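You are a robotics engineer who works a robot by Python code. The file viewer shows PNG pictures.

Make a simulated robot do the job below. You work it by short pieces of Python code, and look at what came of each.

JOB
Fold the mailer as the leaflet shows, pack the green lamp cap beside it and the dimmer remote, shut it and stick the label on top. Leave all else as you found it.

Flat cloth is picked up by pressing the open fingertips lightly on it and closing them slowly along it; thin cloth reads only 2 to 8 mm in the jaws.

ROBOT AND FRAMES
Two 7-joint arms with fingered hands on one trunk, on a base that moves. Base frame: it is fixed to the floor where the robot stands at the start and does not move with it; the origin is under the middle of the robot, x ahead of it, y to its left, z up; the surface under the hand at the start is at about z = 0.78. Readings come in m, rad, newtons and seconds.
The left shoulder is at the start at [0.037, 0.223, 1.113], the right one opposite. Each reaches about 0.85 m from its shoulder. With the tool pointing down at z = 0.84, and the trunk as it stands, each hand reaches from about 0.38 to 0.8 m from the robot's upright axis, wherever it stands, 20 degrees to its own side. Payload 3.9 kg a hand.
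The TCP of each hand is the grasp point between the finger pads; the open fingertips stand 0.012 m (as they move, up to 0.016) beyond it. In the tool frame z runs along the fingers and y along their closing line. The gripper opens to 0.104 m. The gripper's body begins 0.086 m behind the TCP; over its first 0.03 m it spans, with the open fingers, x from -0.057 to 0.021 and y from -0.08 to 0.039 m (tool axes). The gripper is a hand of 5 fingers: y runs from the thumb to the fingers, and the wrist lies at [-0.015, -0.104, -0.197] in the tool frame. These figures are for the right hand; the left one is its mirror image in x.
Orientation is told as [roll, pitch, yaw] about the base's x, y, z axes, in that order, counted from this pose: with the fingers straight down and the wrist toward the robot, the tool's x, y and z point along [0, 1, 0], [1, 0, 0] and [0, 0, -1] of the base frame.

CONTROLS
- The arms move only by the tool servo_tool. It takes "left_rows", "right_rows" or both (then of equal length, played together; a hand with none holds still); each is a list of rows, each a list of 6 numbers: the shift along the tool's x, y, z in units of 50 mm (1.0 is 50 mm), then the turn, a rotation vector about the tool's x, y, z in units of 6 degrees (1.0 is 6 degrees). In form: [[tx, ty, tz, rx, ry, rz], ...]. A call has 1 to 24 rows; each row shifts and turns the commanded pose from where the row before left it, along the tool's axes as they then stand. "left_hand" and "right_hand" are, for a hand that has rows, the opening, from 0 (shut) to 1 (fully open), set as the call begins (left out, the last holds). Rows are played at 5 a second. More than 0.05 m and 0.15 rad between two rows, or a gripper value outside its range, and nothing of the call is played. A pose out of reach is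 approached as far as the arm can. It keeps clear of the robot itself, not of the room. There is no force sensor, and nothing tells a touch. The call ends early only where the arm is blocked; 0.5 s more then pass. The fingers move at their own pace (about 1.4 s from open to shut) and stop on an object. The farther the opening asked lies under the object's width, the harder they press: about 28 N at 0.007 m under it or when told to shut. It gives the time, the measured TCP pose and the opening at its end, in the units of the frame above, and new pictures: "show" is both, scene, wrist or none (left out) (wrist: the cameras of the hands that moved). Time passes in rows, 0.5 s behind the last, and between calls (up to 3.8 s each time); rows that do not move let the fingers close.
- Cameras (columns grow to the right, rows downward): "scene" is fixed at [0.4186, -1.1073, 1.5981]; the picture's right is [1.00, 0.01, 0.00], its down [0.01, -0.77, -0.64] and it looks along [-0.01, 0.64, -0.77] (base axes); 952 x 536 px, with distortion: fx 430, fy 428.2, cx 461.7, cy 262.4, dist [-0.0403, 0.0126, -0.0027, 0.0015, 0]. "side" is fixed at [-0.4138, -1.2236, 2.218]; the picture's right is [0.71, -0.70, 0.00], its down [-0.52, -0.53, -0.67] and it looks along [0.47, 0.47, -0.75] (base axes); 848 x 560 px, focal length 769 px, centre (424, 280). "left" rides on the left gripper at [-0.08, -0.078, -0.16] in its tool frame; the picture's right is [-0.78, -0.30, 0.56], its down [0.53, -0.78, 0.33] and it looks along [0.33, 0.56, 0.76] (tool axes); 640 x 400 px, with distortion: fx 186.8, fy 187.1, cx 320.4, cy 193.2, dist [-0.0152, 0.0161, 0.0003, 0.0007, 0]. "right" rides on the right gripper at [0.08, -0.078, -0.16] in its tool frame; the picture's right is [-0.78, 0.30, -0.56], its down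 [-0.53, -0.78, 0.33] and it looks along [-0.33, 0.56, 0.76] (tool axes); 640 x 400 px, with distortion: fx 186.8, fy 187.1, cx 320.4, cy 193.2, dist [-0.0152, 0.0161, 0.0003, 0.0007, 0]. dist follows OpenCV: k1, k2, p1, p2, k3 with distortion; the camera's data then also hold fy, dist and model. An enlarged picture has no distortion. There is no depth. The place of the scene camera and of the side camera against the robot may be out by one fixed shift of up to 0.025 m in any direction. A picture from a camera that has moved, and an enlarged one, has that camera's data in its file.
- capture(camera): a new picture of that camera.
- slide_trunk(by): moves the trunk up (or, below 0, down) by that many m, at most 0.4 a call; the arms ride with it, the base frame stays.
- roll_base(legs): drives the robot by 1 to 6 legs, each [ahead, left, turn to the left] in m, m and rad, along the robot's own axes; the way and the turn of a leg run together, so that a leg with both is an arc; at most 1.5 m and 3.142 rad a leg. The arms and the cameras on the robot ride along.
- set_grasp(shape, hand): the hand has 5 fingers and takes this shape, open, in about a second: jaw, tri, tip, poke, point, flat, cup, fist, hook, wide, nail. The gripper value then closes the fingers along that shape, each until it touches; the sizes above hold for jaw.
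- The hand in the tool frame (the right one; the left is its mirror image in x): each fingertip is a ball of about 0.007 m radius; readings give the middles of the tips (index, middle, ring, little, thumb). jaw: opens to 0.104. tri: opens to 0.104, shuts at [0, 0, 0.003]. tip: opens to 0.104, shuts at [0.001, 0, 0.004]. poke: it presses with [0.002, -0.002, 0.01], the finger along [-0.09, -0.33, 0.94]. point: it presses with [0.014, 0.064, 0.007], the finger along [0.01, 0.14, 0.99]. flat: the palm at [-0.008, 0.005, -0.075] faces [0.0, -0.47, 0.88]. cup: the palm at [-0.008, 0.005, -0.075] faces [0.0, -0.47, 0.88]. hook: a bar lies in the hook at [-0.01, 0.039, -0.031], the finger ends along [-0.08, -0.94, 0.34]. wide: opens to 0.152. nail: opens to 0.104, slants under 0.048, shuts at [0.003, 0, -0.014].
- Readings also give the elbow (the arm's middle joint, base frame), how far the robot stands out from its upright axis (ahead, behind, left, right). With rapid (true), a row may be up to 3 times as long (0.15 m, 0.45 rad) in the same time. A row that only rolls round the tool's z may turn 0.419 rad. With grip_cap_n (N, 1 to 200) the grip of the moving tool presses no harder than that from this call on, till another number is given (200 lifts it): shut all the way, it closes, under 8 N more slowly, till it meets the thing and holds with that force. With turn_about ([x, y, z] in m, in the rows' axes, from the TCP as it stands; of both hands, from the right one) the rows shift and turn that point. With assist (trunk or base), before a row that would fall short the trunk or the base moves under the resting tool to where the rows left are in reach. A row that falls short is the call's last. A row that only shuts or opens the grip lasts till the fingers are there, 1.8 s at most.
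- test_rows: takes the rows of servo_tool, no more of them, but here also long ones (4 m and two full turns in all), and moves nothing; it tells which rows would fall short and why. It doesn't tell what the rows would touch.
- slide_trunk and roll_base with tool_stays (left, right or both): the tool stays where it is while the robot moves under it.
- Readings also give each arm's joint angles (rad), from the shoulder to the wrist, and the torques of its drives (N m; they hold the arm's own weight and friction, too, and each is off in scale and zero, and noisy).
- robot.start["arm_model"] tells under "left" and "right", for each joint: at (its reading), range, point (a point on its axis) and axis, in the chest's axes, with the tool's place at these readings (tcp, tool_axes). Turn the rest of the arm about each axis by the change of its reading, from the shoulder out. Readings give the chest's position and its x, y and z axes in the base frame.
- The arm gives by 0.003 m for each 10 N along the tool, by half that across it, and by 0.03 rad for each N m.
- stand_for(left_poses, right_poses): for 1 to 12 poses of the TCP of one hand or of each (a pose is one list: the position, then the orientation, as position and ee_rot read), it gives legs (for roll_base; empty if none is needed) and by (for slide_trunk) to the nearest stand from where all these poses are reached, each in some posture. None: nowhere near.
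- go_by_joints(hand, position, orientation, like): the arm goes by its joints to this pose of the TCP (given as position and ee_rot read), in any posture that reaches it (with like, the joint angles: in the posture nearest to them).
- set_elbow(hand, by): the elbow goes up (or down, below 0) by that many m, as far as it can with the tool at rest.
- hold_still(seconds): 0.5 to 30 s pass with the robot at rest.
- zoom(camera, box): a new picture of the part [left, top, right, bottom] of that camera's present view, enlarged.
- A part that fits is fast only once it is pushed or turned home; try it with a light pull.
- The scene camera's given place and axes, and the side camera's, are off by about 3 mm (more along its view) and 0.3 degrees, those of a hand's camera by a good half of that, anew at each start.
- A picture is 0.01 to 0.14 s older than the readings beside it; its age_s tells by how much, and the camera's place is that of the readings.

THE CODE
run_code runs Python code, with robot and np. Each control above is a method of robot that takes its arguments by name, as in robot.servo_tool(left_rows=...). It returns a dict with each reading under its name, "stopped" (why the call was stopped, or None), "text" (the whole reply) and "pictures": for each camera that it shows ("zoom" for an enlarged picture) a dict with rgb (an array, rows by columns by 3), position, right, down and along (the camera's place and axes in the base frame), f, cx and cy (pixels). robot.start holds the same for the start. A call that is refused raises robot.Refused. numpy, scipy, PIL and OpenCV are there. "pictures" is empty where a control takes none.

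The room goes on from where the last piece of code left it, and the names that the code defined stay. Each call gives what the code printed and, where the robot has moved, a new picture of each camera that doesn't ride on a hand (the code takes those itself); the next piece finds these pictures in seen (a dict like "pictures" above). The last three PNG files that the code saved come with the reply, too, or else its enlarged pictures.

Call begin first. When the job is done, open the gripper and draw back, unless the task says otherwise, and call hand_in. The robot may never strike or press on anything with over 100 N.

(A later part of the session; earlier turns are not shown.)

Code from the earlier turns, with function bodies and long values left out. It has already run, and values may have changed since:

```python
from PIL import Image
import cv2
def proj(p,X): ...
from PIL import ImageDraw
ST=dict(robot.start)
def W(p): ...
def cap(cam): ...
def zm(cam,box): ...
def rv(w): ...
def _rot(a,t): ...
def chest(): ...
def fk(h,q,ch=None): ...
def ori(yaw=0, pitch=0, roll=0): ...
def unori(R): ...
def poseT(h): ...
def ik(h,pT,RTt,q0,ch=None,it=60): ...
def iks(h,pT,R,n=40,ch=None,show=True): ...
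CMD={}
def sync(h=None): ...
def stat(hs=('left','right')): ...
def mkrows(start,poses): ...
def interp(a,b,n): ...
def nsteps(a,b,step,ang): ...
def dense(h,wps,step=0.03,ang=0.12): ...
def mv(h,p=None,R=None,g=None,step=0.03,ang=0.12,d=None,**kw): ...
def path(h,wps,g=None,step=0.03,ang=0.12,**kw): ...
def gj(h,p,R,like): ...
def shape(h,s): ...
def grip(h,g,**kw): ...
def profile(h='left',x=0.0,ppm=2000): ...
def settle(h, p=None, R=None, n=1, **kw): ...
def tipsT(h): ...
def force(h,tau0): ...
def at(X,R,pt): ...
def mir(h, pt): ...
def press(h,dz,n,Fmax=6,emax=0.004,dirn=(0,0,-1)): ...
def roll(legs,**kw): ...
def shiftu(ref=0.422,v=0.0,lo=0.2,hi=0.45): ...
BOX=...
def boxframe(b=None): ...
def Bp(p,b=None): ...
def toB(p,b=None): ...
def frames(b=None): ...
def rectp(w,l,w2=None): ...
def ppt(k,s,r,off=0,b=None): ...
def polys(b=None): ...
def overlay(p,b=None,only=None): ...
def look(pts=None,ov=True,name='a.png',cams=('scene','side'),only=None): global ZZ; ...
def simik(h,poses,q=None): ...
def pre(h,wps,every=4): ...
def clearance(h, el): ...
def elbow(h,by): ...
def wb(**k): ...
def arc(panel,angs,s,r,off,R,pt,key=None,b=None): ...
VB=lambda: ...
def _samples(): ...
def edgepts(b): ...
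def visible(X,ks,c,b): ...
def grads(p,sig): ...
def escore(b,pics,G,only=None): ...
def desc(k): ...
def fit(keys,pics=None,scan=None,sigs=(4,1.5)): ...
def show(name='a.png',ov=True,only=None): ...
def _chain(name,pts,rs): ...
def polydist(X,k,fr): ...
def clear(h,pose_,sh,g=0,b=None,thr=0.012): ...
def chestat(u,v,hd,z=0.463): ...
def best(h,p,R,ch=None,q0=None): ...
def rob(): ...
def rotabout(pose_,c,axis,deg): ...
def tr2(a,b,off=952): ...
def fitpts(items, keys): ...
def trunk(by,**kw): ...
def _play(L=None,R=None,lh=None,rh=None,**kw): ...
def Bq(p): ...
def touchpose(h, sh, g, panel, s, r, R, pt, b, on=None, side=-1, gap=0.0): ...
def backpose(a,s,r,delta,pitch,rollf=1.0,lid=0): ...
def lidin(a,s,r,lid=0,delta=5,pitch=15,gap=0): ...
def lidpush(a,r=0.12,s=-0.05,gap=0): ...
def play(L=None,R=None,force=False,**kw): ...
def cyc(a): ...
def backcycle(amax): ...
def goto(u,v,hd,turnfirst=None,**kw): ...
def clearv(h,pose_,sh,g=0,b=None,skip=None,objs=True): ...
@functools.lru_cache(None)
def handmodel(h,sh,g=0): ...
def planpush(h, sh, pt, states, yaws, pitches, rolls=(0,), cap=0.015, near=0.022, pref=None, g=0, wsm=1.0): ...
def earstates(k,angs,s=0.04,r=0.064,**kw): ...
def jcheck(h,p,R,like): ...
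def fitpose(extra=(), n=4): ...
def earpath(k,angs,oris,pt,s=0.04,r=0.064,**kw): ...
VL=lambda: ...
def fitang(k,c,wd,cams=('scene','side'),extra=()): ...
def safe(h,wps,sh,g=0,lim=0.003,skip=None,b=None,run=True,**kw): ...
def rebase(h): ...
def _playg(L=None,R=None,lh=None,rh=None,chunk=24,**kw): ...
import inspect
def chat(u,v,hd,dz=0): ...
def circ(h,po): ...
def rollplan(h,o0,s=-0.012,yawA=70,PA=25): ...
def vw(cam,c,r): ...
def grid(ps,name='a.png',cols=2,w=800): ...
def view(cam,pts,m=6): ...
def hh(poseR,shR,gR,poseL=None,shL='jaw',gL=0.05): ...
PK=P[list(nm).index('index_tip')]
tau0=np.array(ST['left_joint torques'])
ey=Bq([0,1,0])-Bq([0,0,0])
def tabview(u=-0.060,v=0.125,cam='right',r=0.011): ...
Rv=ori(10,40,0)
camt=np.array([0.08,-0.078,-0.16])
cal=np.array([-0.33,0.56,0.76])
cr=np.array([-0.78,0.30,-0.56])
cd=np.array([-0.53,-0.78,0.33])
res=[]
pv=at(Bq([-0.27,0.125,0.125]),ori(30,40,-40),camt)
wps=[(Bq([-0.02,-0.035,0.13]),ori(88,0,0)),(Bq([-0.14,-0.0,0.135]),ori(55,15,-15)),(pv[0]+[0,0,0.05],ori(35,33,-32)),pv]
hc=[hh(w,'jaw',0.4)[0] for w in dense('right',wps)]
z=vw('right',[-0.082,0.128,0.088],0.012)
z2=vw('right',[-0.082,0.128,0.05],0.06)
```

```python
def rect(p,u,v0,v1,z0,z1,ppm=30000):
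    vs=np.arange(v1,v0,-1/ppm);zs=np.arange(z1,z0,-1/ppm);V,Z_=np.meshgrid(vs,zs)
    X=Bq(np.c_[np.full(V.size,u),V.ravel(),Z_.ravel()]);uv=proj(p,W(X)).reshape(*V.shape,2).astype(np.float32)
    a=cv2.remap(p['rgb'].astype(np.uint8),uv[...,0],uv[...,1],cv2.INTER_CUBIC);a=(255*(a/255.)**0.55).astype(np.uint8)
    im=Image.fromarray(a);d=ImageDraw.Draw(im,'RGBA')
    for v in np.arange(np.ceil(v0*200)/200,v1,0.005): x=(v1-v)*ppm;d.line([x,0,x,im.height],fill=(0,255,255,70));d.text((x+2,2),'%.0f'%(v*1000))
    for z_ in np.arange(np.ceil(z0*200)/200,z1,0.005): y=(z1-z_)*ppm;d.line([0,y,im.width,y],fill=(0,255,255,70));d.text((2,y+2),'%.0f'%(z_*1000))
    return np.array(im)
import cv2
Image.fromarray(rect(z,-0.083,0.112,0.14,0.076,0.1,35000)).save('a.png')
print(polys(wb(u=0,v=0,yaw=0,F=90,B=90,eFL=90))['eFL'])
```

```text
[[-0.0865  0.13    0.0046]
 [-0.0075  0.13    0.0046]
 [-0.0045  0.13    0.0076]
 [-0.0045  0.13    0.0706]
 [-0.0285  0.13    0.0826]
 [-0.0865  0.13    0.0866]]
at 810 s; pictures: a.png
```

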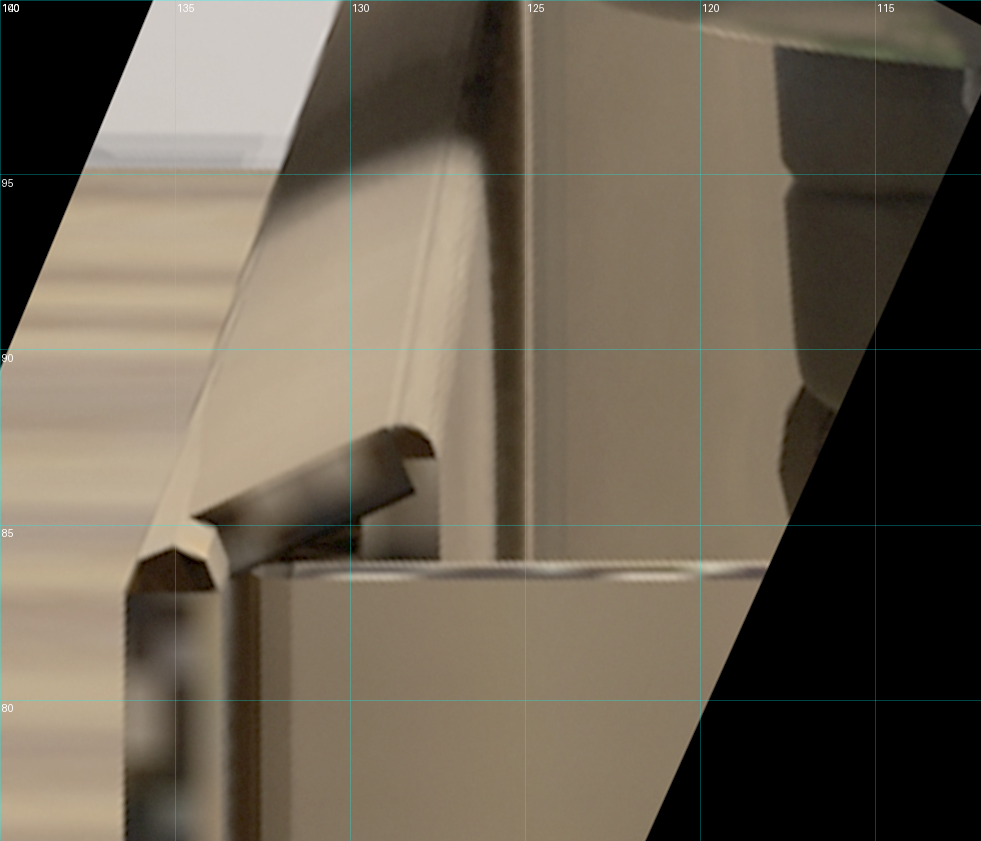

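```python
Rk=ori(22,20,0)
tgt=Bq([-0.069,0.1275,0.0945+0.007])
pk=at(tgt,Rk,PK);print(hh(pk,'poke',0),clear('right',pk,'poke',thr=0.015))
w1=(np.array([-0.215,-0.09,0.16]),ori(28,30,-20))
safe('right',[w1],'jaw',0.4,chunk=3);shape('right','poke')
print(np.array(ST['right_fingertips']).round(4))
wps=[at(tgt+[-0.03,-0.01,0.04],Rk,PK),at(tgt+[0,0,0.012],Rk,PK)]
pre('right',wps);hc=[hh(w,'poke',0)[0] for w in dense('right',wps)];print(hc);assert min(hc)>7
safe('right',wps,'poke',chunk=3);rebase('right');stat();print(toB(tipsT('right'))[0])
grid([vw('right',[-0.069,0.128,0.095],0.03),vw('left',[-0.069,0.128,0.095],0.03),vw('side',[-0.05,0.128,0.06],0.07),vw('side',[-0.046,0.126,0.003],0.02)])
```

```text
(14, 'middle', 'palm') sL/index_tip:2 iL/index_tip:3 oL/index_tip:5 eFL/index_tip:8 F/index_tip:14
[[ 0.0015  0.0062  0.0058]
 [-0.009  -0.0035 -0.0457]
 [-0.0253 -0.0074 -0.0501]
 [-0.0392 -0.0084 -0.056 ]
 [ 0.0106  0.0003 -0.0393]]
0 [ 0.97  0.53 -1.6   2.24 -0.21 -1.5   1.23] e0.000 el [-0.37 -0.42  0.27] wr [-0.39 -0.12  0.28]
4 [ 0.97  0.41 -1.49  2.02  0.05 -1.29  1.28] e0.000 el [-0.35 -0.38  0.27] wr [-0.33 -0.08  0.28]
5 [ 0.96  0.39 -1.49  1.94  0.04 -1.23  1.28] e0.000 el [-0.35 -0.38  0.26] wr [-0.32 -0.08  0.27]
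[94, 82, 70, 52, 41, 20]
rebase right [-0.  -0.1  0. ] [-0.1   0.03  0.12]
l p[-0.1122  0.0139  0.0227] o[-87.9  -4.9   0.1] w0.0108 el[-0.38  0.22  0.21] q[ 0.74  0.19 -0.62  1.14  1.02 -1.42 -1.09] err[ 0.8  1.6 -1.1] 0.1deg
r p[-0.1709 -0.0017  0.1173] o[22.1 19.9 -0.1] w0.0000 el[-0.35 -0.38  0.26] q[ 0.96  0.39 -1.49  1.94  0.04 -1.23  1.27] err[-0.2 -0.   1.1] 0.0deg
[-0.0715  0.1265  0.1128]
at 818 s; pictures: scene, side, a.png
```

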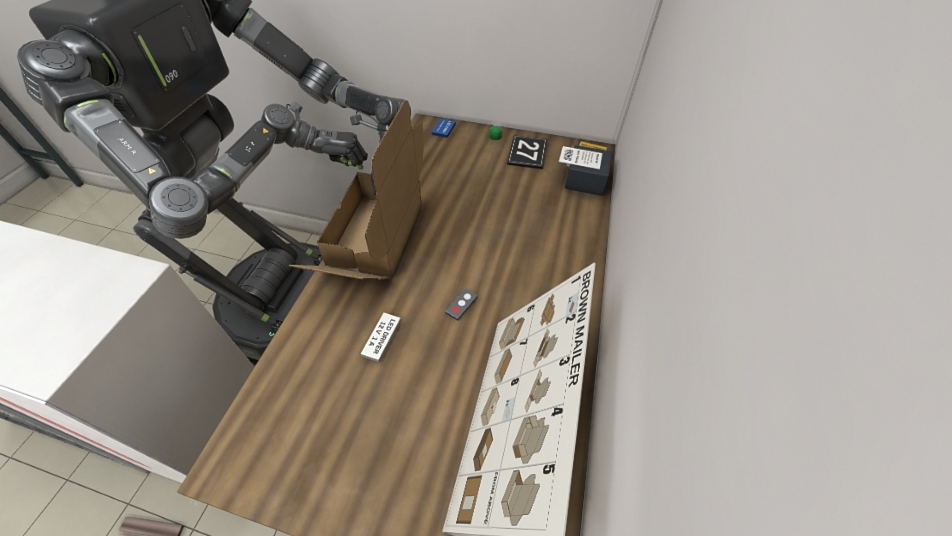

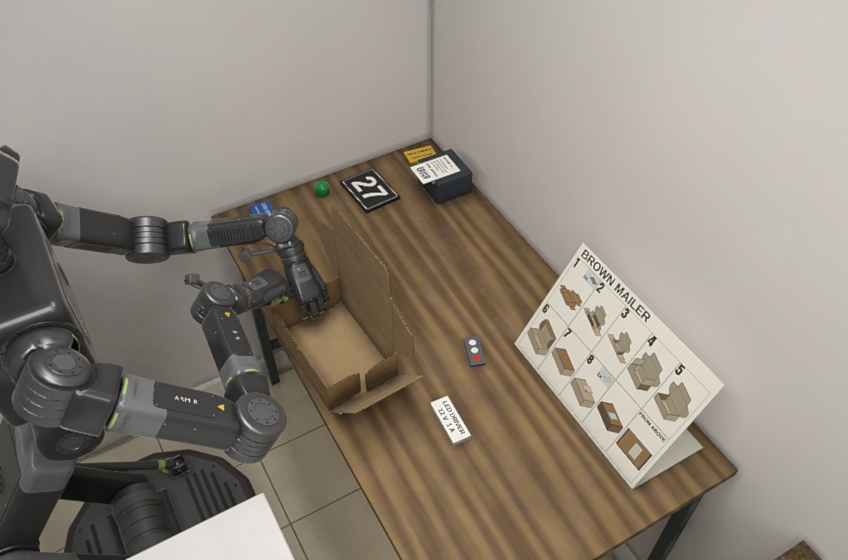

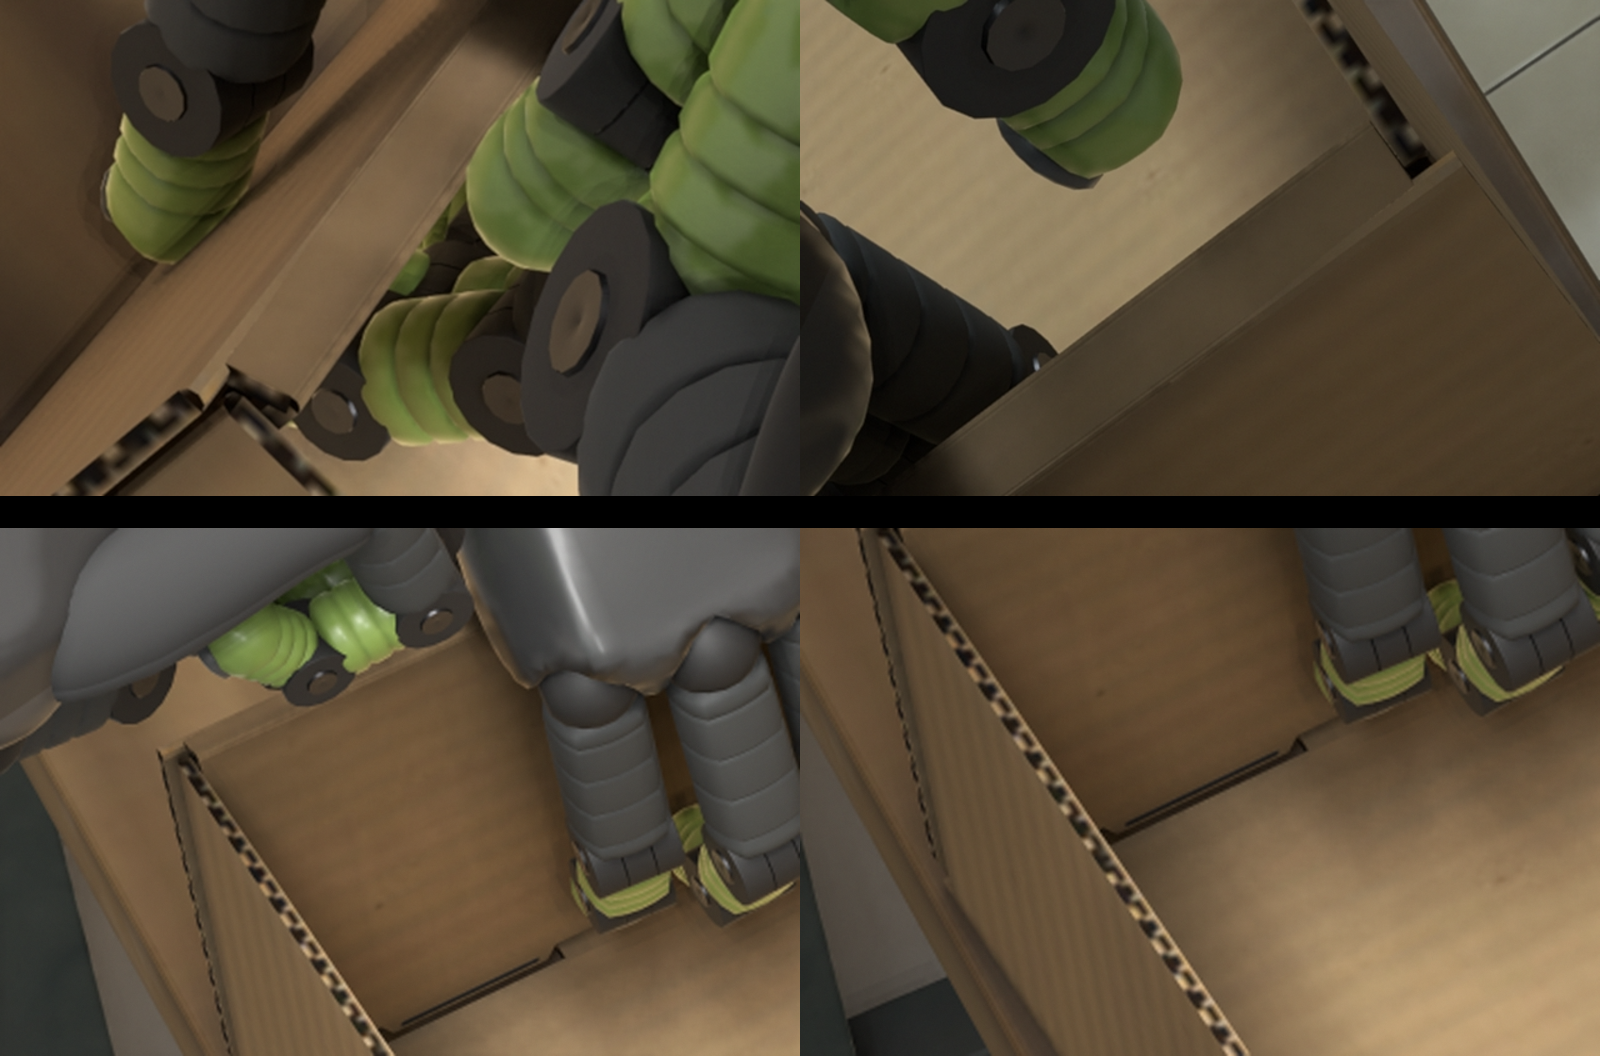

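```python
PK2=np.array(ST['right_fingertips'])[0]
mv('right',*at(Bq([-0.069,0.1283,0.1055]),Rk,PK2),step=0.005)
tauR=np.array(ST['right_joint torques'])
press('right',0.002,4,Fmax=5,emax=0.003);print(toB(tipsT('right'))[0])
grid([vw('right',[-0.069,0.128,0.095],0.02),vw('left',[-0.069,0.128,0.095],0.02)])
```

```text
[-168.4    0.2  106.4] [-0.1 -0.   1.5] [-0.5 -1.3 -0.9] [102.6 148.6 155.6 161.1 143.8] [0. 0. 0. 0. 0.]
[-168.4    0.2  104.4] [-1.2 -0.7  1.5] [-0.2 -0.9 -1. ] [100.6 146.6 153.6 159.2 141.7] [0. 0. 0. 0. 0.]
[-168.4    0.2  102.4] [-1.5 -2.6  0.6] [-0.7 -1.2 -0.8] [ 97.7 143.7 150.7 156.3 138.8] [0. 0. 0. 0. 0.]
[-168.4    0.2  100.4] [-1.  -1.5  2.4] [-0.8 -1.4 -0.5] [ 97.5 143.5 150.5 156.1 138.6] [0. 0. 0. 0. 0.]
[-0.0692  0.1276  0.0959]
at 821 s; pictures: scene, side, a.png
```

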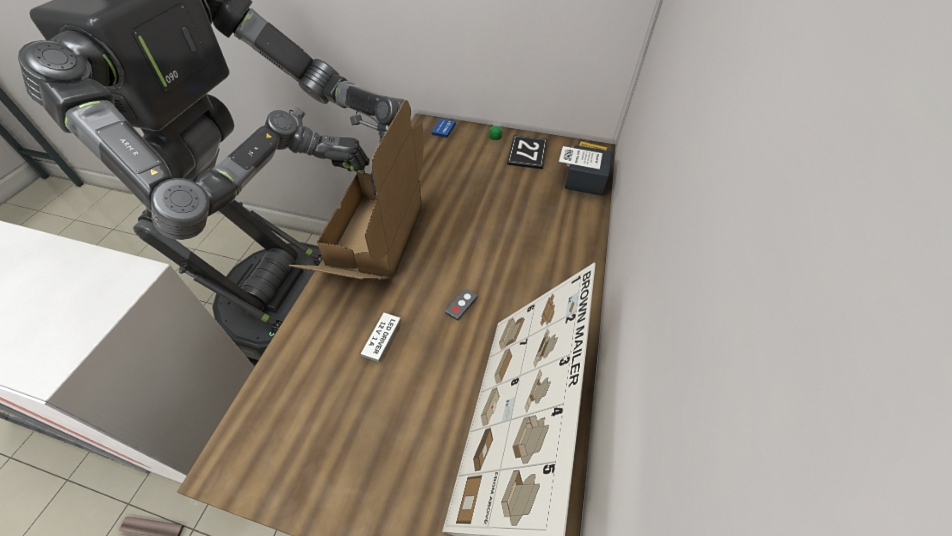

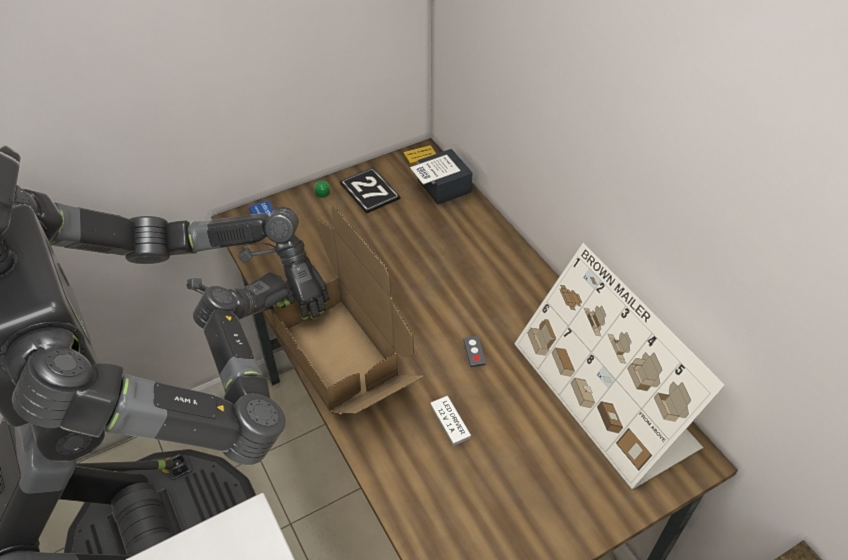

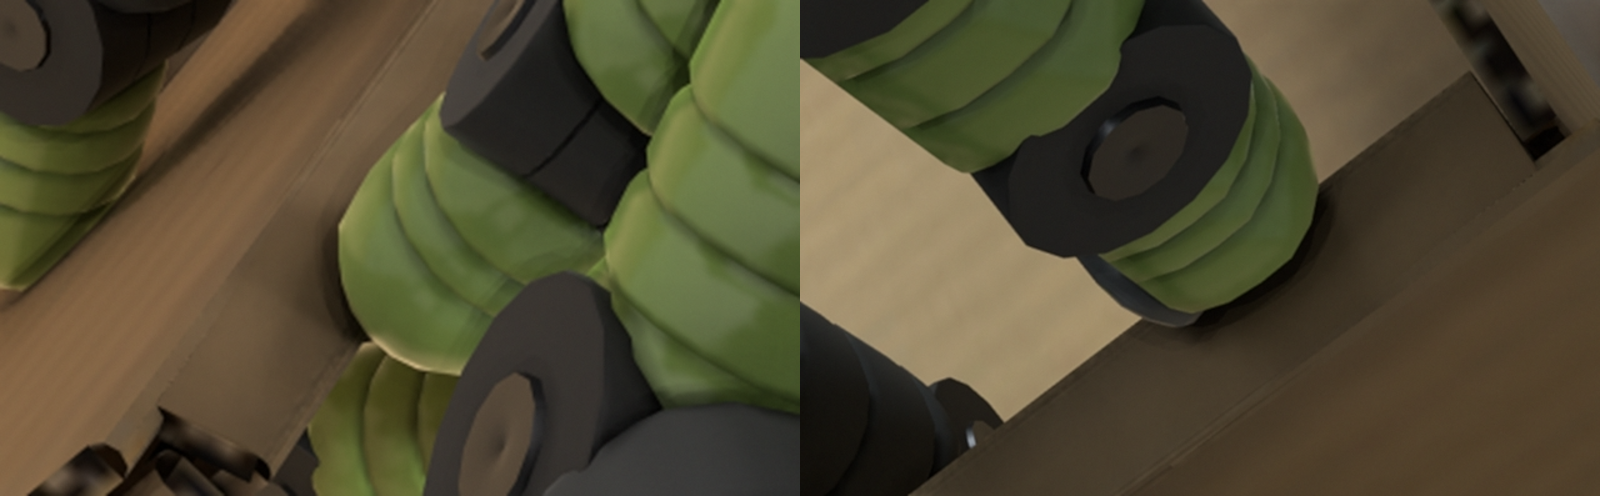

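```python
ey=Bq([0,1,0])-Bq([0,0,0])
mv('right',d=[0,0,0.003]);mv('right',d=ey*0.002);mv('right',d=[0,0,-0.003])
ims=[]
for k in range(3):
    press('right',0.0025,2,Fmax=99,emax=0.03);print(toB(tipsT('right'))[0].round(4),((poseT('left')[0]-CMD['left'][0])*1000).round(1))
    ims+=[vw('right',[-0.075,0.128,0.092],0.015),vw('side',[-0.046,0.126,0.003],0.02)]
    if abs(force('right',tauR)[2])>22: break
grid(ims)
```

```text
[-168.5    2.2   97.9] [0.4 1.  2.3] [-0.1  0.1 -2.6] [ 96.6 142.5 149.5 155.1 137.7] [0. 0. 0. 0. 0.]
[-168.5    2.2   95.4] [0.5 1.2 4.6] [-0.6 -0.  -5.8] [ 96.4 142.3 149.3 154.8 137.5] [0. 0. 0. 0. 0.]
[-0.0687  0.1292  0.0948] [ 0.7  1.6 -1.1]
[-168.5    2.2   92.9] [0.2 0.1 2.4] [-0.5  0.1 -3.1] [ 96.  142.1 149.1 154.6 137.3] [1.3 0.  0.  0.  0. ]
[-168.5    2.2   90.4] [1.  1.3 3. ] [-1.6  0.5 -5.6] [ 93.7 140.1 147.  152.5 135.3] [1.7 0.  0.  0.  0. ]
[-0.0691  0.13    0.0921] [ 0.6  1.6 -1.2]
[-168.5    2.2   87.9] [0.1 0.  2.3] [-1.8 -0.9 -3. ] [ 93.5 139.9 146.7 152.2 135.1] [0. 0. 0. 0. 0.]
[-168.5    2.2   85.4] [-0.9 -1.3  6.2] [-0.7 -0.  -7.1] [ 95.7 141.1 147.9 153.3 136.4] [1.7 0.  0.  0.  0. ]
[-0.0687  0.1295  0.0941] [-0.8  1.3 -1.5]
at 825 s; pictures: scene, side, a.png
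```

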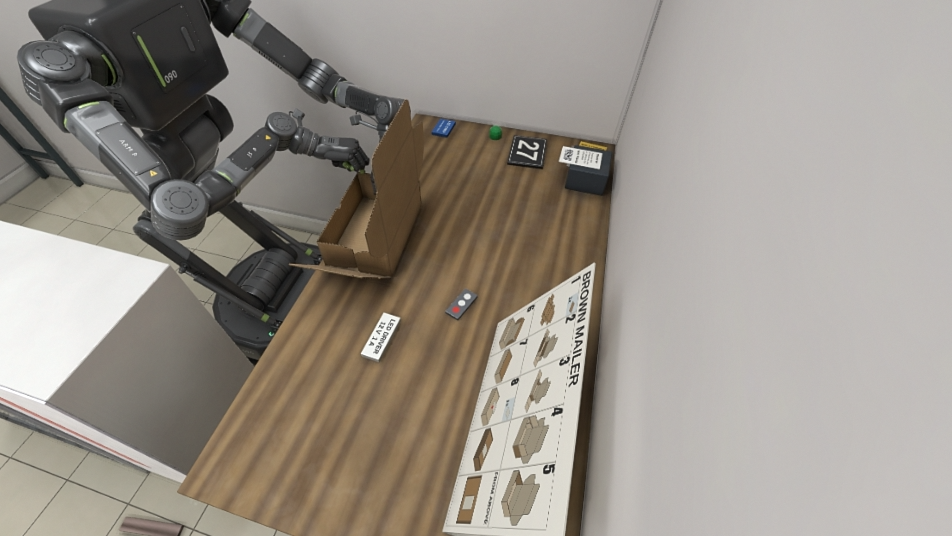

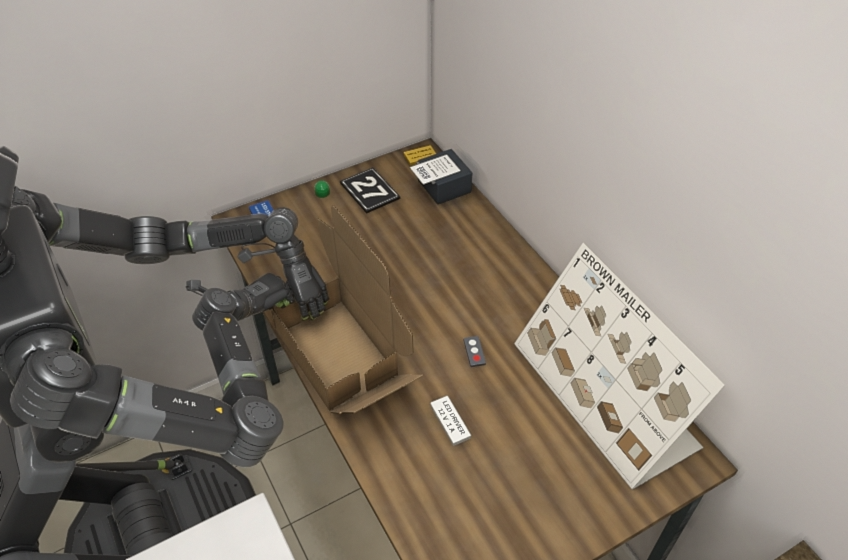

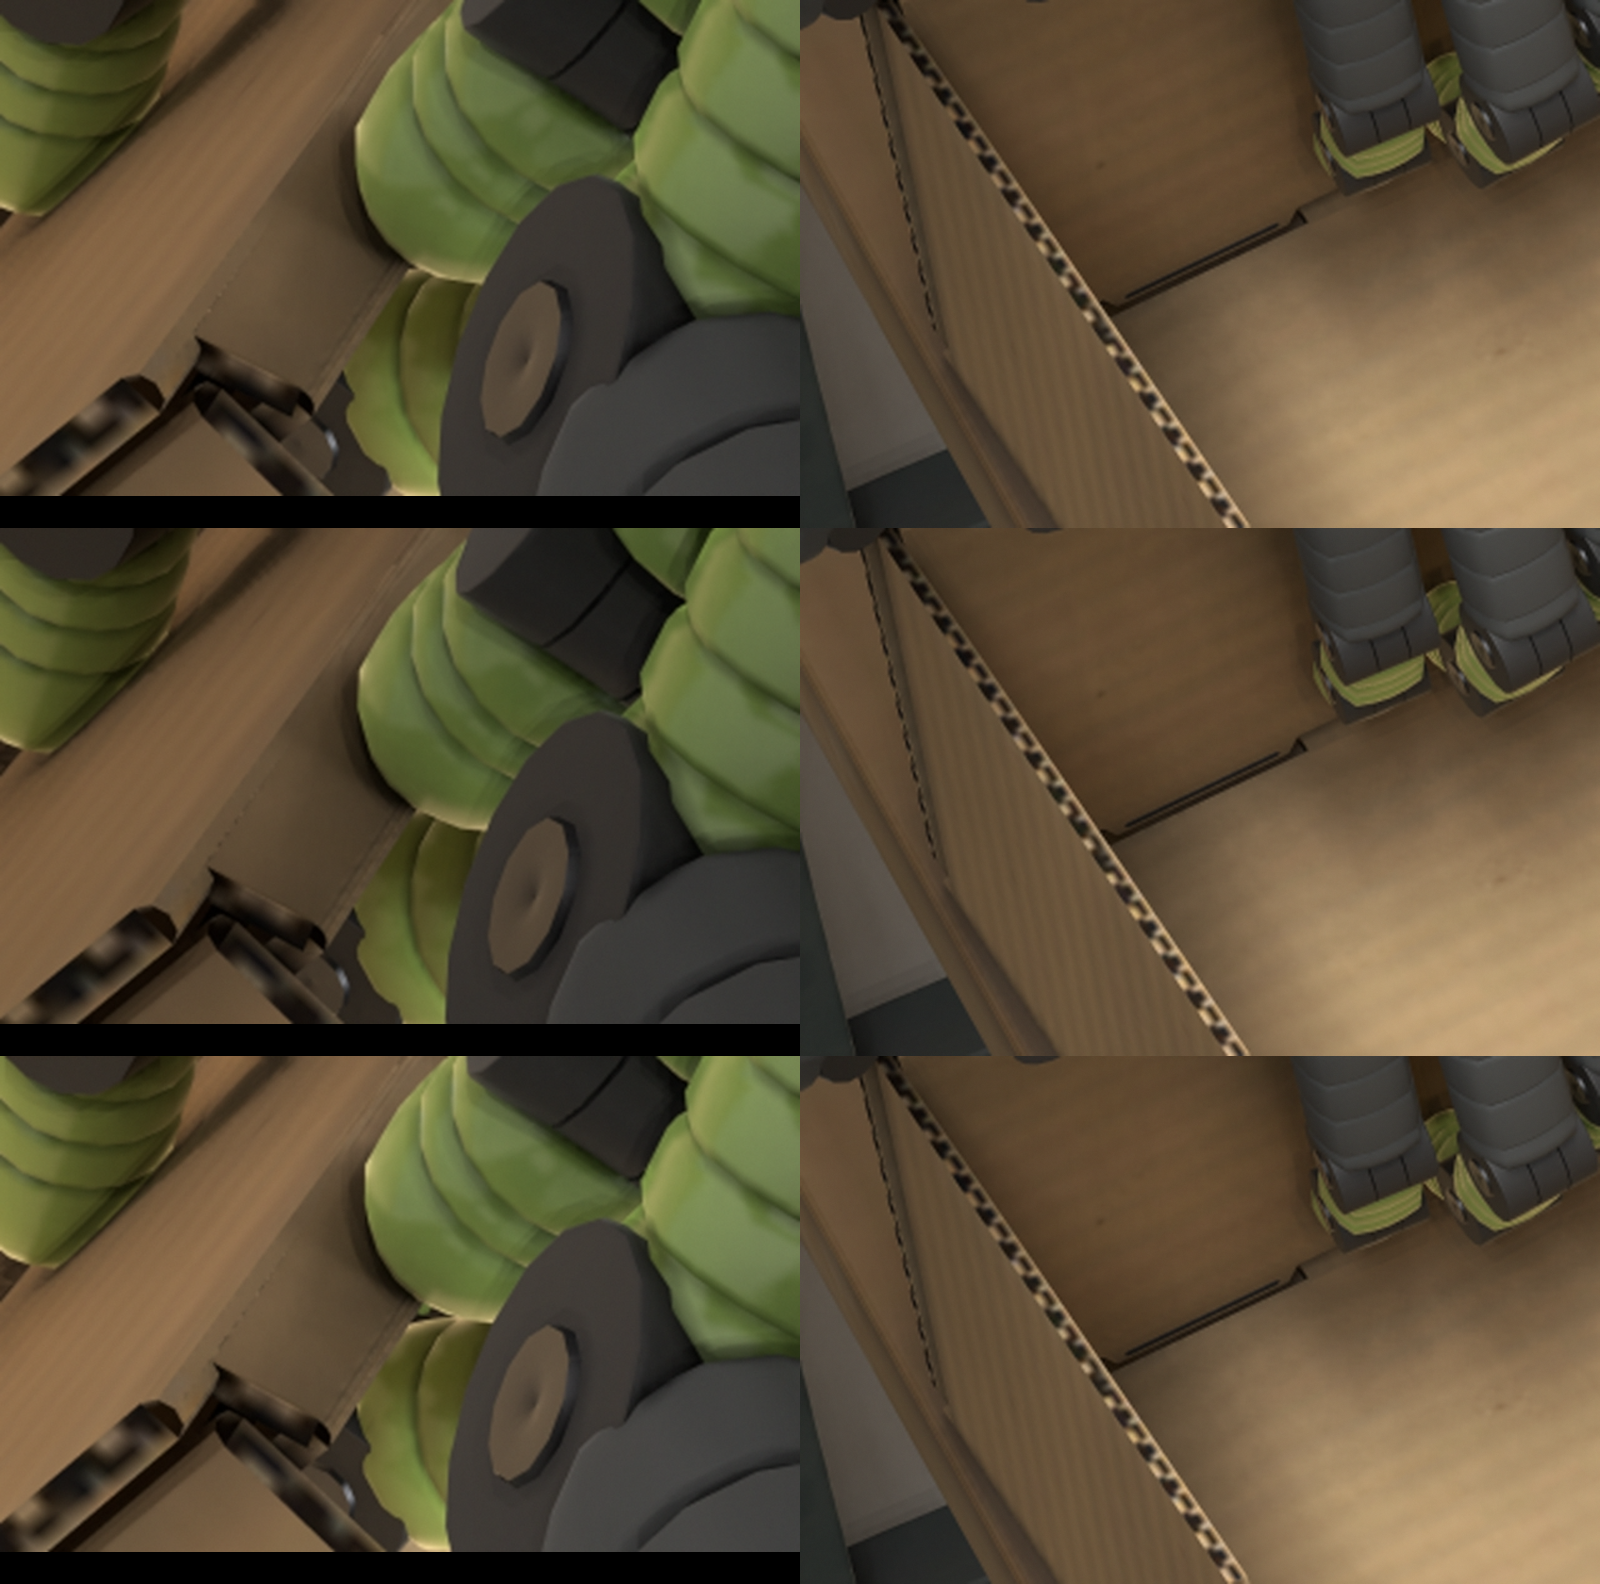

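```python
ims=[]
for k in range(3):
    press('right',0.0025,2,Fmax=99,emax=0.03);print(force('right',tauR).round(1),toB(tipsT('right'))[0].round(4),((poseT('left')[0]-CMD['left'][0])*1000).round(1))
    ims+=[vw('right',[-0.075,0.128,0.092],0.015),vw('side',[-0.046,0.126,0.003],0.02)]
    if abs(force('right',tauR)[2])>36 or toB(tipsT('right'))[0][2]<0.088: break
grid(ims)
```

```text
[-168.5    2.2   82.9] [-2.8  1.4  2.2] [-0.4 -0.7 -3.3] [ 96.5 140.8 147.5 153.  136. ] [1.7 0.  0.  0.  0. ]
[-168.5    2.2   80.4] [-0.4  1.5  4.8] [-1.  -0.8 -7.5] [ 95.2 140.8 147.5 152.9 136. ] [0.4 0.  0.  0.  0. ]
[ -5.4  -2.2 -26.9] [-0.0693  0.131   0.0936] [-0.9  1.6 -1.4]
[-168.5    2.2   77.9] [-0.1  0.4  1.9] [-1.9 -2.9 -0.3] [ 94.9 140.1 146.8 152.2 135.4] [0.3 0.  0.  0.  0. ]
STOPPED None
r p[-0.1675  0.0034  0.0981] o[22.1 21.9  0.3] w0.0000 el[-0.36 -0.37  0.25] q[ 0.93  0.38 -1.52  1.88 -0.04 -1.17  1.32] err[ 1.   1.2 22.7] 2.0deg
Traceback (most recent call last):
  File "code13", line 45, in mv
    return play(L=ps,lh=g,**kw) if h=='left' else play(R=ps,rh=g,**kw)
                                                  ~~~~^^^^^^^^^^^^^^^^
  File "code60", line 9, in play
    return _playg(L=L,R=R,**kw)
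  File "code92", line 22, in _playg
    r=_play(L=P['left'][i:i+m] if 'left' in P else None,R=P['right'][i:i+m] if 'right' in P else None,lh=lh,rh=rh,**kw)
  File "code44", line 15, in _play
    print('STOPPED',r['stopped']);stat(list(P));[sync(k) for k in P];raise RuntimeError('stopped')
                                                                     ^^^^^^^^^^^^^^^^^^^^^^^^^^^^^
RuntimeError: stopped
at 828 s; pictures: scene, side, 1092_zoom.png, 1093_zoom.png
```

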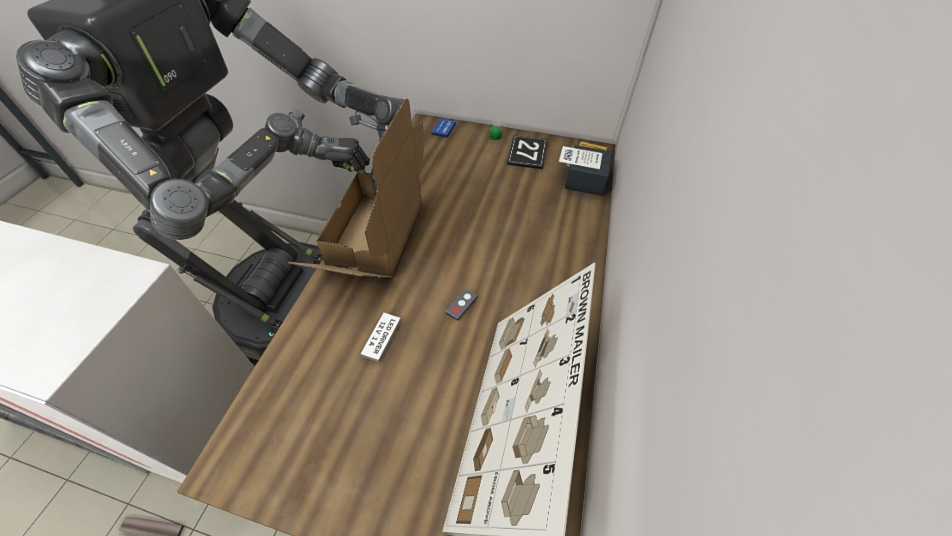

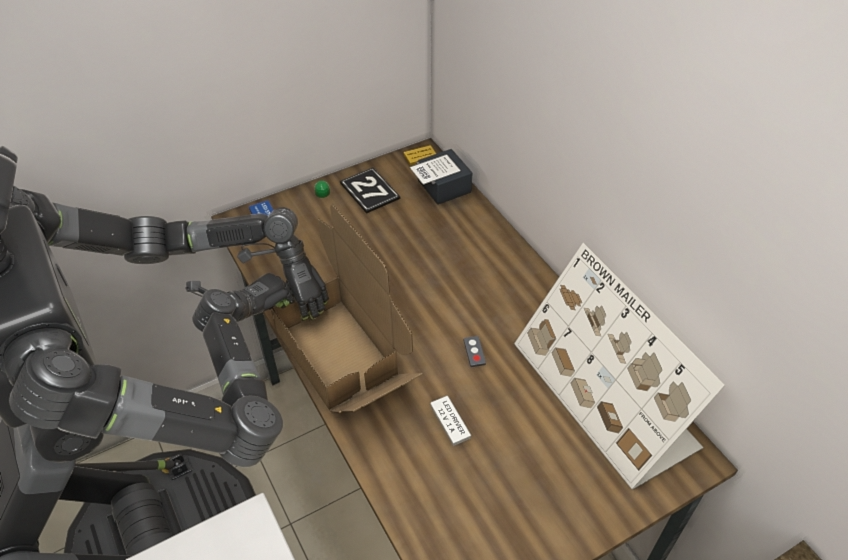

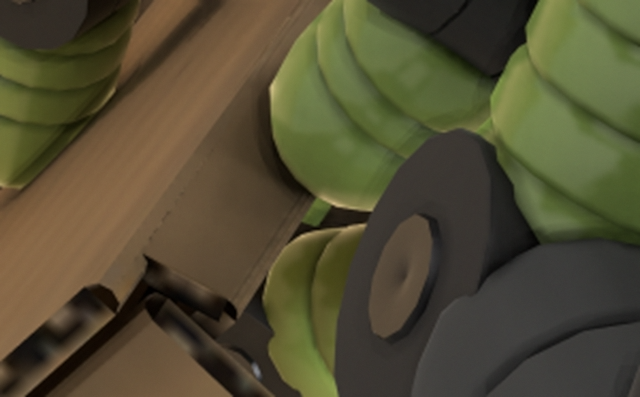

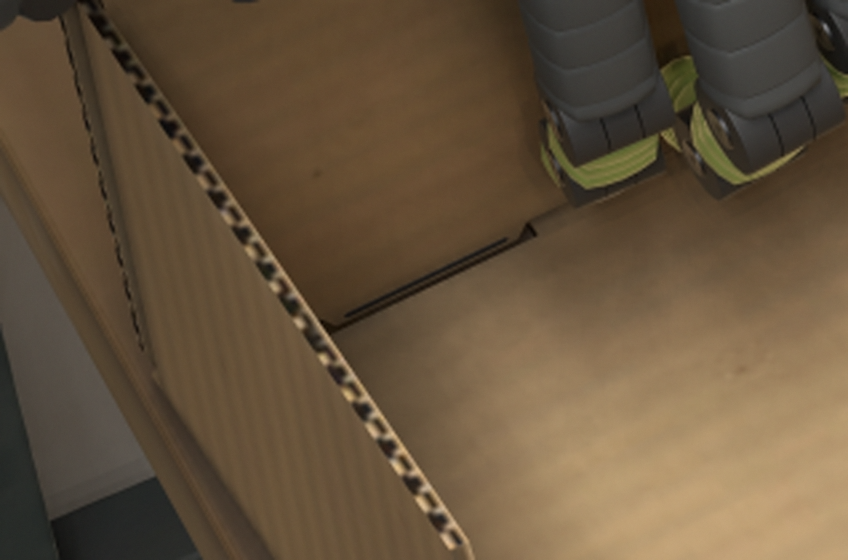

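```python
CMD['right']=(np.array([-0.1685,0.0022,0.0754]),Rk)
print(force('right',tauR).round(1),toB(tipsT('right'))[0].round(4));stat()
grid([vw('right',[-0.075,0.128,0.092],0.015),vw('side',[-0.046,0.126,0.003],0.02),vw('left',[-0.069,0.128,0.095],0.02),vw('scene',[-0.06,0.126,0.003],0.02)])
```

```text
[ -8.2  -4.6 -31. ] [-0.0697  0.1312  0.0935]
l p[-0.1141  0.0138  0.0225] o[-87.7  -5.3   0.2] w0.0108 el[-0.38  0.22  0.21] q[ 0.74  0.19 -0.62  1.13  1.02 -1.42 -1.09] err[-1.1  1.5 -1.3] 0.4deg
r p[-0.1675  0.0034  0.0981] o[22.1 21.9  0.3] w0.0000 el[-0.36 -0.37  0.25] q[ 0.93  0.38 -1.52  1.88 -0.04 -1.17  1.32] err[ 1.   1.2 22.7] 2.0deg
at 828 s; pictures: a.png
```

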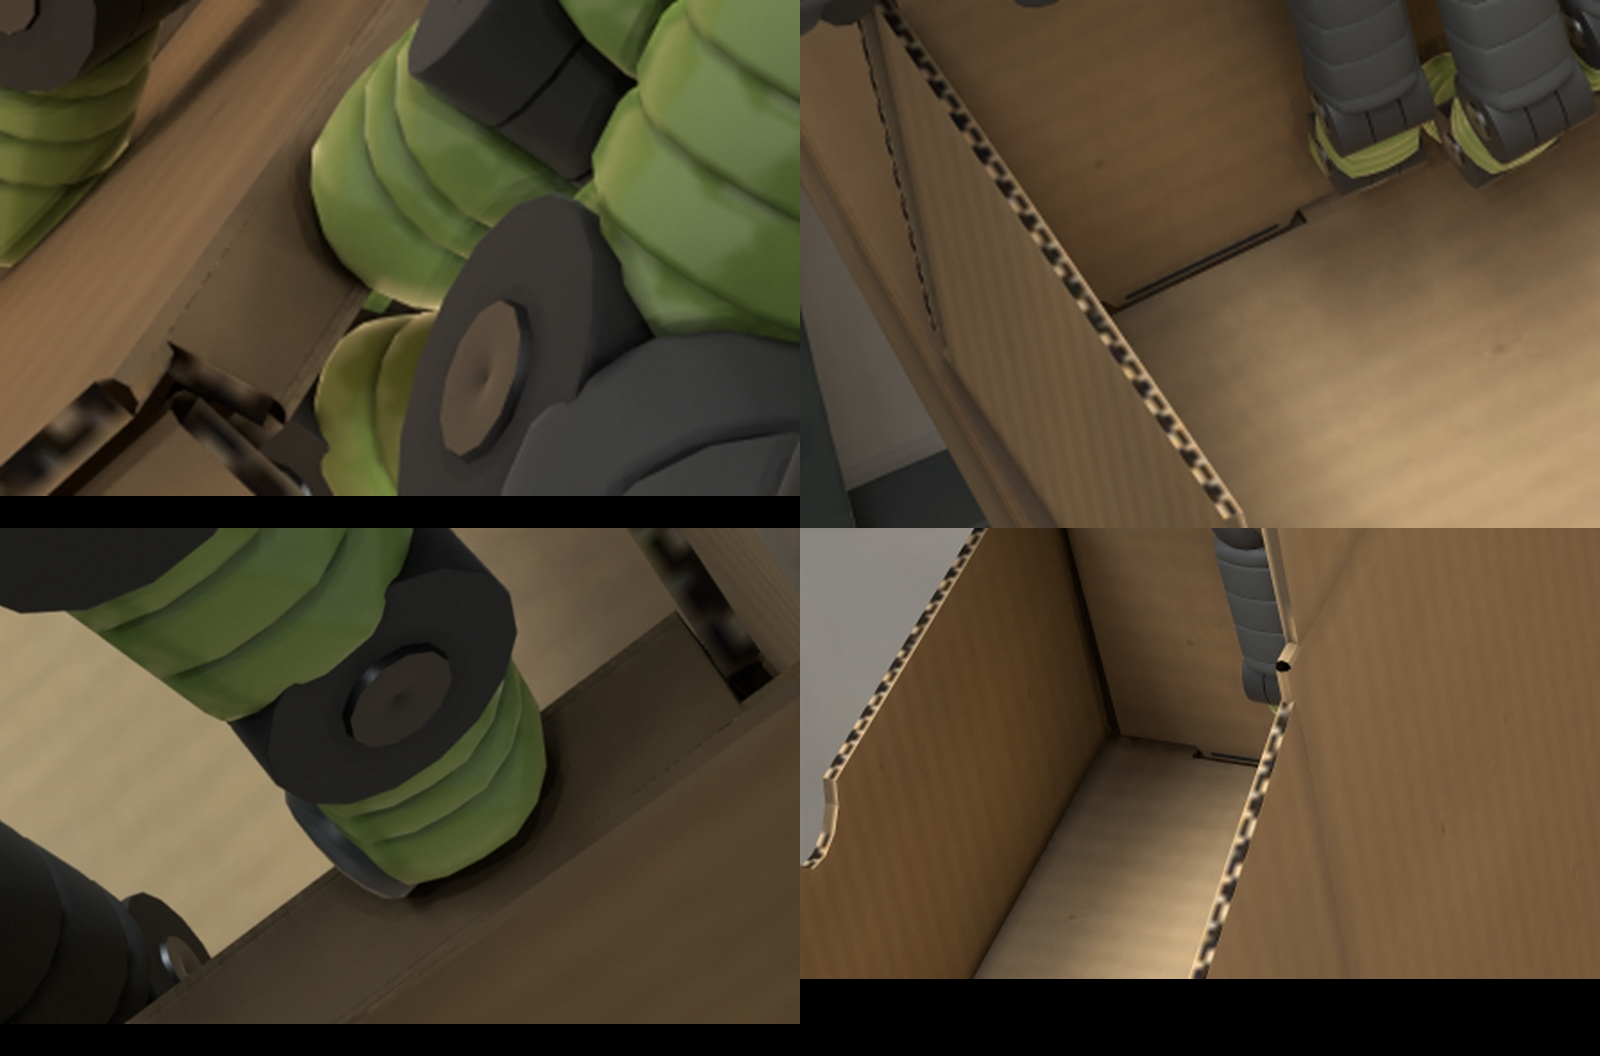

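```python
ERRLIM=0.02
src=inspect.getsource(_play).replace(">0.02]",">ERRLIM]");exec(src)
ERRLIM=0.04
tauL=np.array(ST['left_joint torques'])
mv('left',d=ey*0.009,g=0.2,step=0.005);mv('left')
print(force('left',tauL).round(1),toB(tipsT('left'))[[0,1,4]].round(4).tolist(),force('right',tauR).round(1),toB(tipsT('right'))[0].round(4))
ims=[vw('right',[-0.075,0.128,0.092],0.015),vw('side',[-0.046,0.126,0.003],0.02)]
mv('left',d=[0,0,-0.004],step=0.002)
print(force('left',tauL).round(1),toB(tipsT('left'))[[0,1,4]].round(4).tolist(),force('right',tauR).round(1),toB(tipsT('right'))[0].round(4))
ims+=[vw('right',[-0.075,0.128,0.092],0.015),vw('side',[-0.046,0.126,0.003],0.02)]
grid(ims);stat()
```

```text
[ 2.7  4.8 -0.9] [[-0.0234, 0.1223, 0.0151], [-0.0065, 0.1222, 0.0157], [-0.0171, 0.1527, 0.0216]] [ -9.2  -7.3 -29.3] [-0.0698  0.1308  0.0943]
[ 3.9  6.4 -4. ] [[-0.0231, 0.1228, 0.0156], [-0.0048, 0.1231, 0.0153], [-0.0171, 0.1524, 0.0207]] [ -8.9  -6.6 -29.4] [-0.07    0.1306  0.0941]
l p[-0.1163  0.0187  0.0222] o[-88.   -4.7   0.3] w0.0203 el[-0.38  0.23  0.21] q[ 0.74  0.21 -0.61  1.14  1.03 -1.42 -1.1 ] err[-2.8 -2.5  2.4] 0.5deg
r p[-0.1692  0.0026  0.0979] o[21.9 22.   0.6] w0.0000 el[-0.36 -0.38  0.25] q[ 0.92  0.38 -1.52  1.88 -0.04 -1.17  1.32] err[-0.7  0.4 22.5] 2.1deg
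at 831 s; pictures: scene, side, a.png
```

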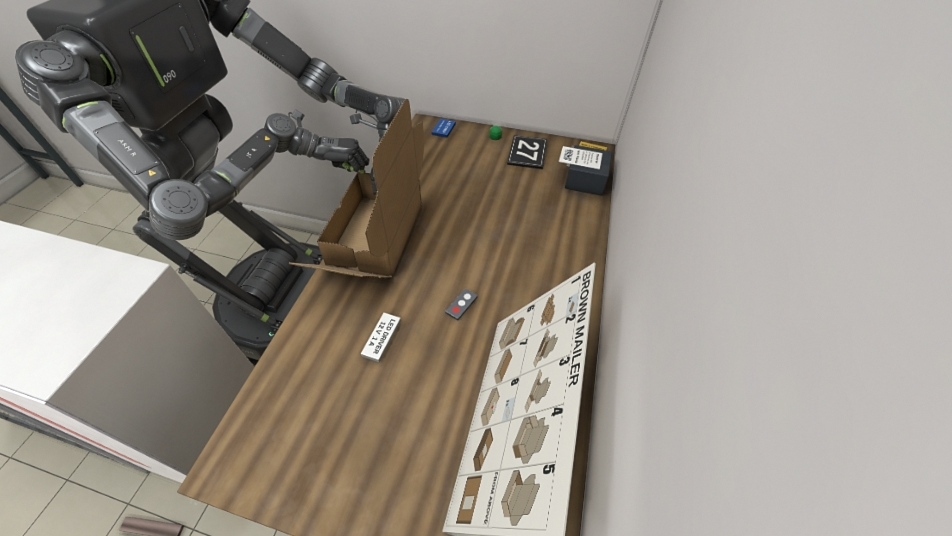

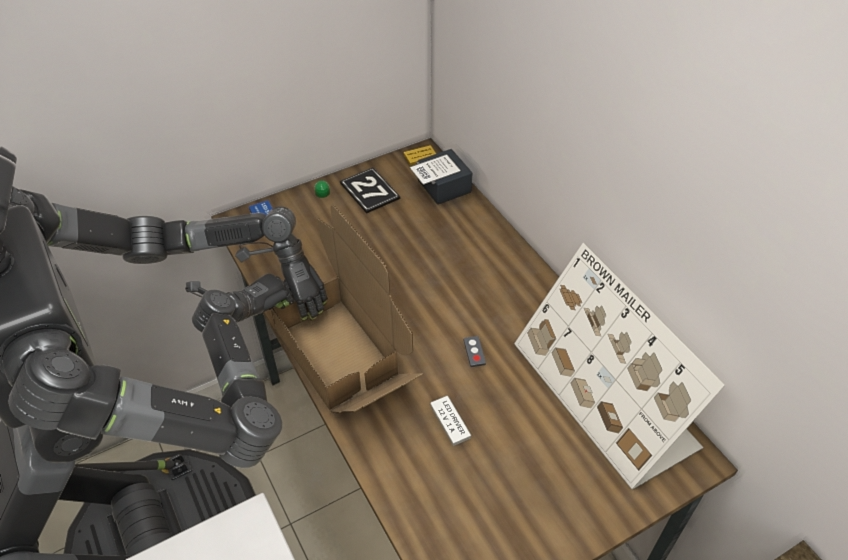

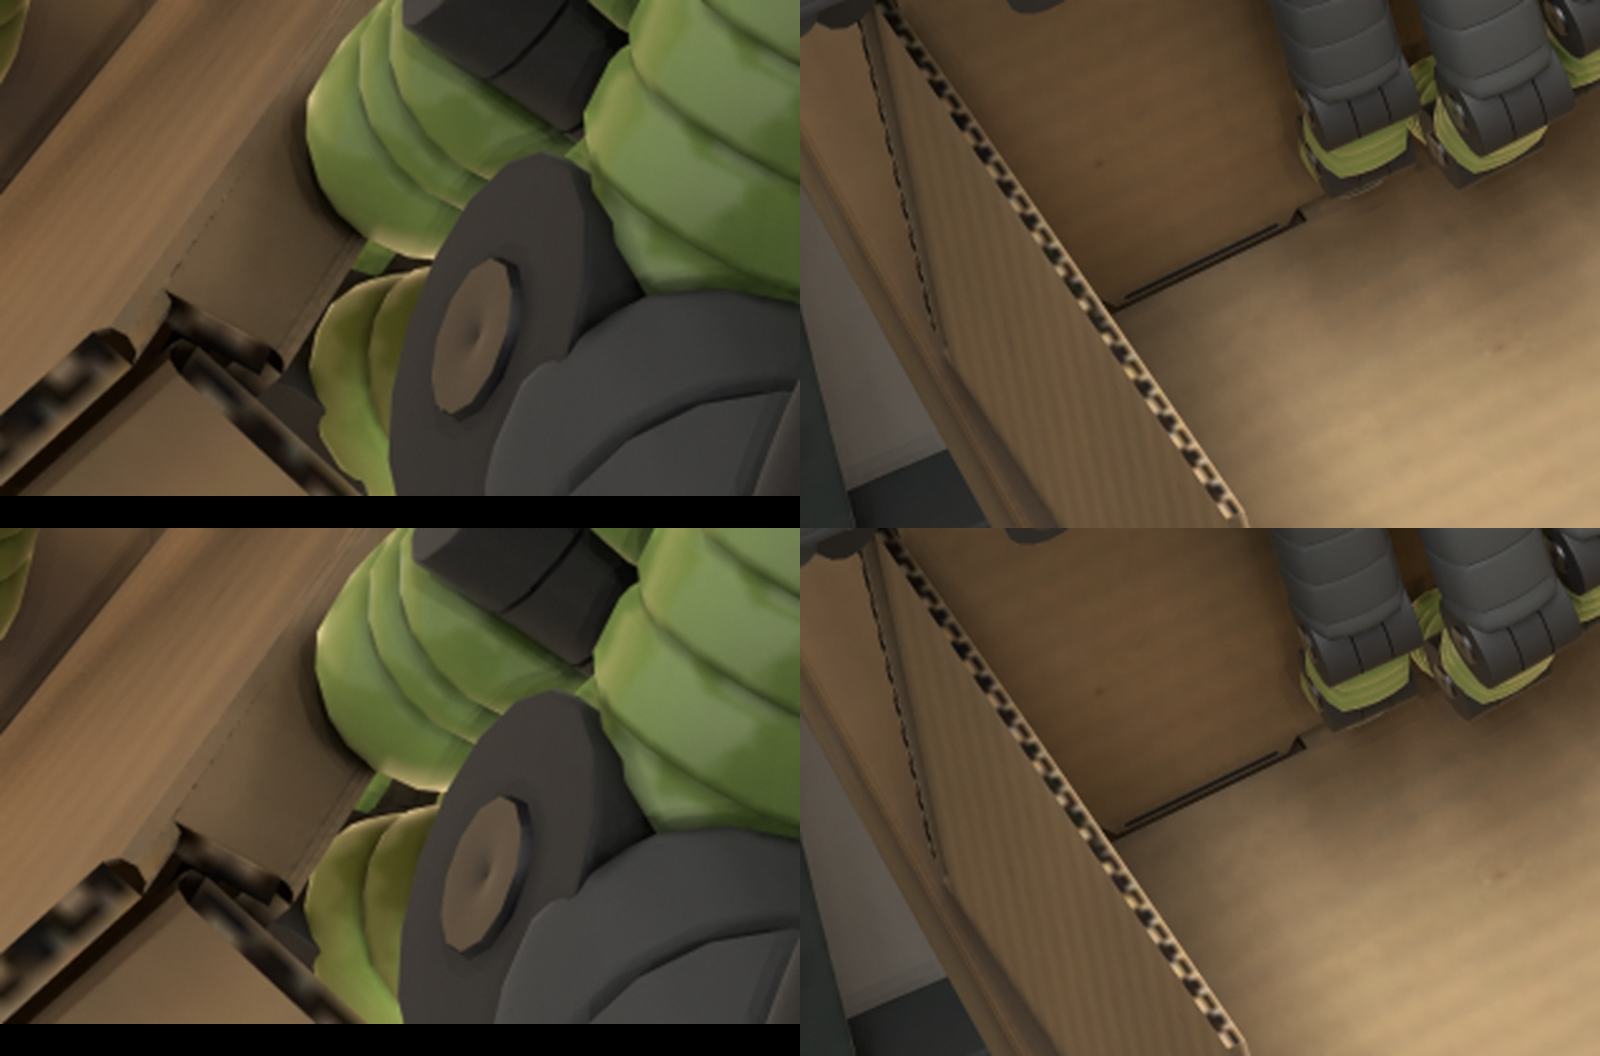

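```python
zA=vw('right',[-0.082,0.129,0.089],0.008)
s0=vw('side',[-0.046,0.126,0.003],0.012)
mv('left',d=-ey*0.005+[0,0,0.003],step=0.002);mv('left',d=-ey*0.005,step=0.002)
print(force('left',tauL).round(1),toB(tipsT('left'))[[0,1,4]].round(4).tolist(),force('right',tauR).round(1),toB(tipsT('right'))[0].round(4))
zB=vw('right',[-0.082,0.129,0.089],0.008)
grid([rect(zA,-0.083,0.118,0.142,0.078,0.098,35000),rect(zB,-0.083,0.118,0.142,0.078,0.098,35000),s0,vw('side',[-0.046,0.126,0.003],0.012)])
```

```text
[ 4.   1.5 -1.2] [[-0.0208, 0.1181, 0.0154], [-0.0025, 0.1178, 0.0158], [-0.0141, 0.1521, 0.0196]] [ -4.4  -6.5 -28.4] [-0.0702  0.131   0.0929]
at 833 s; pictures: scene, side, a.png
```

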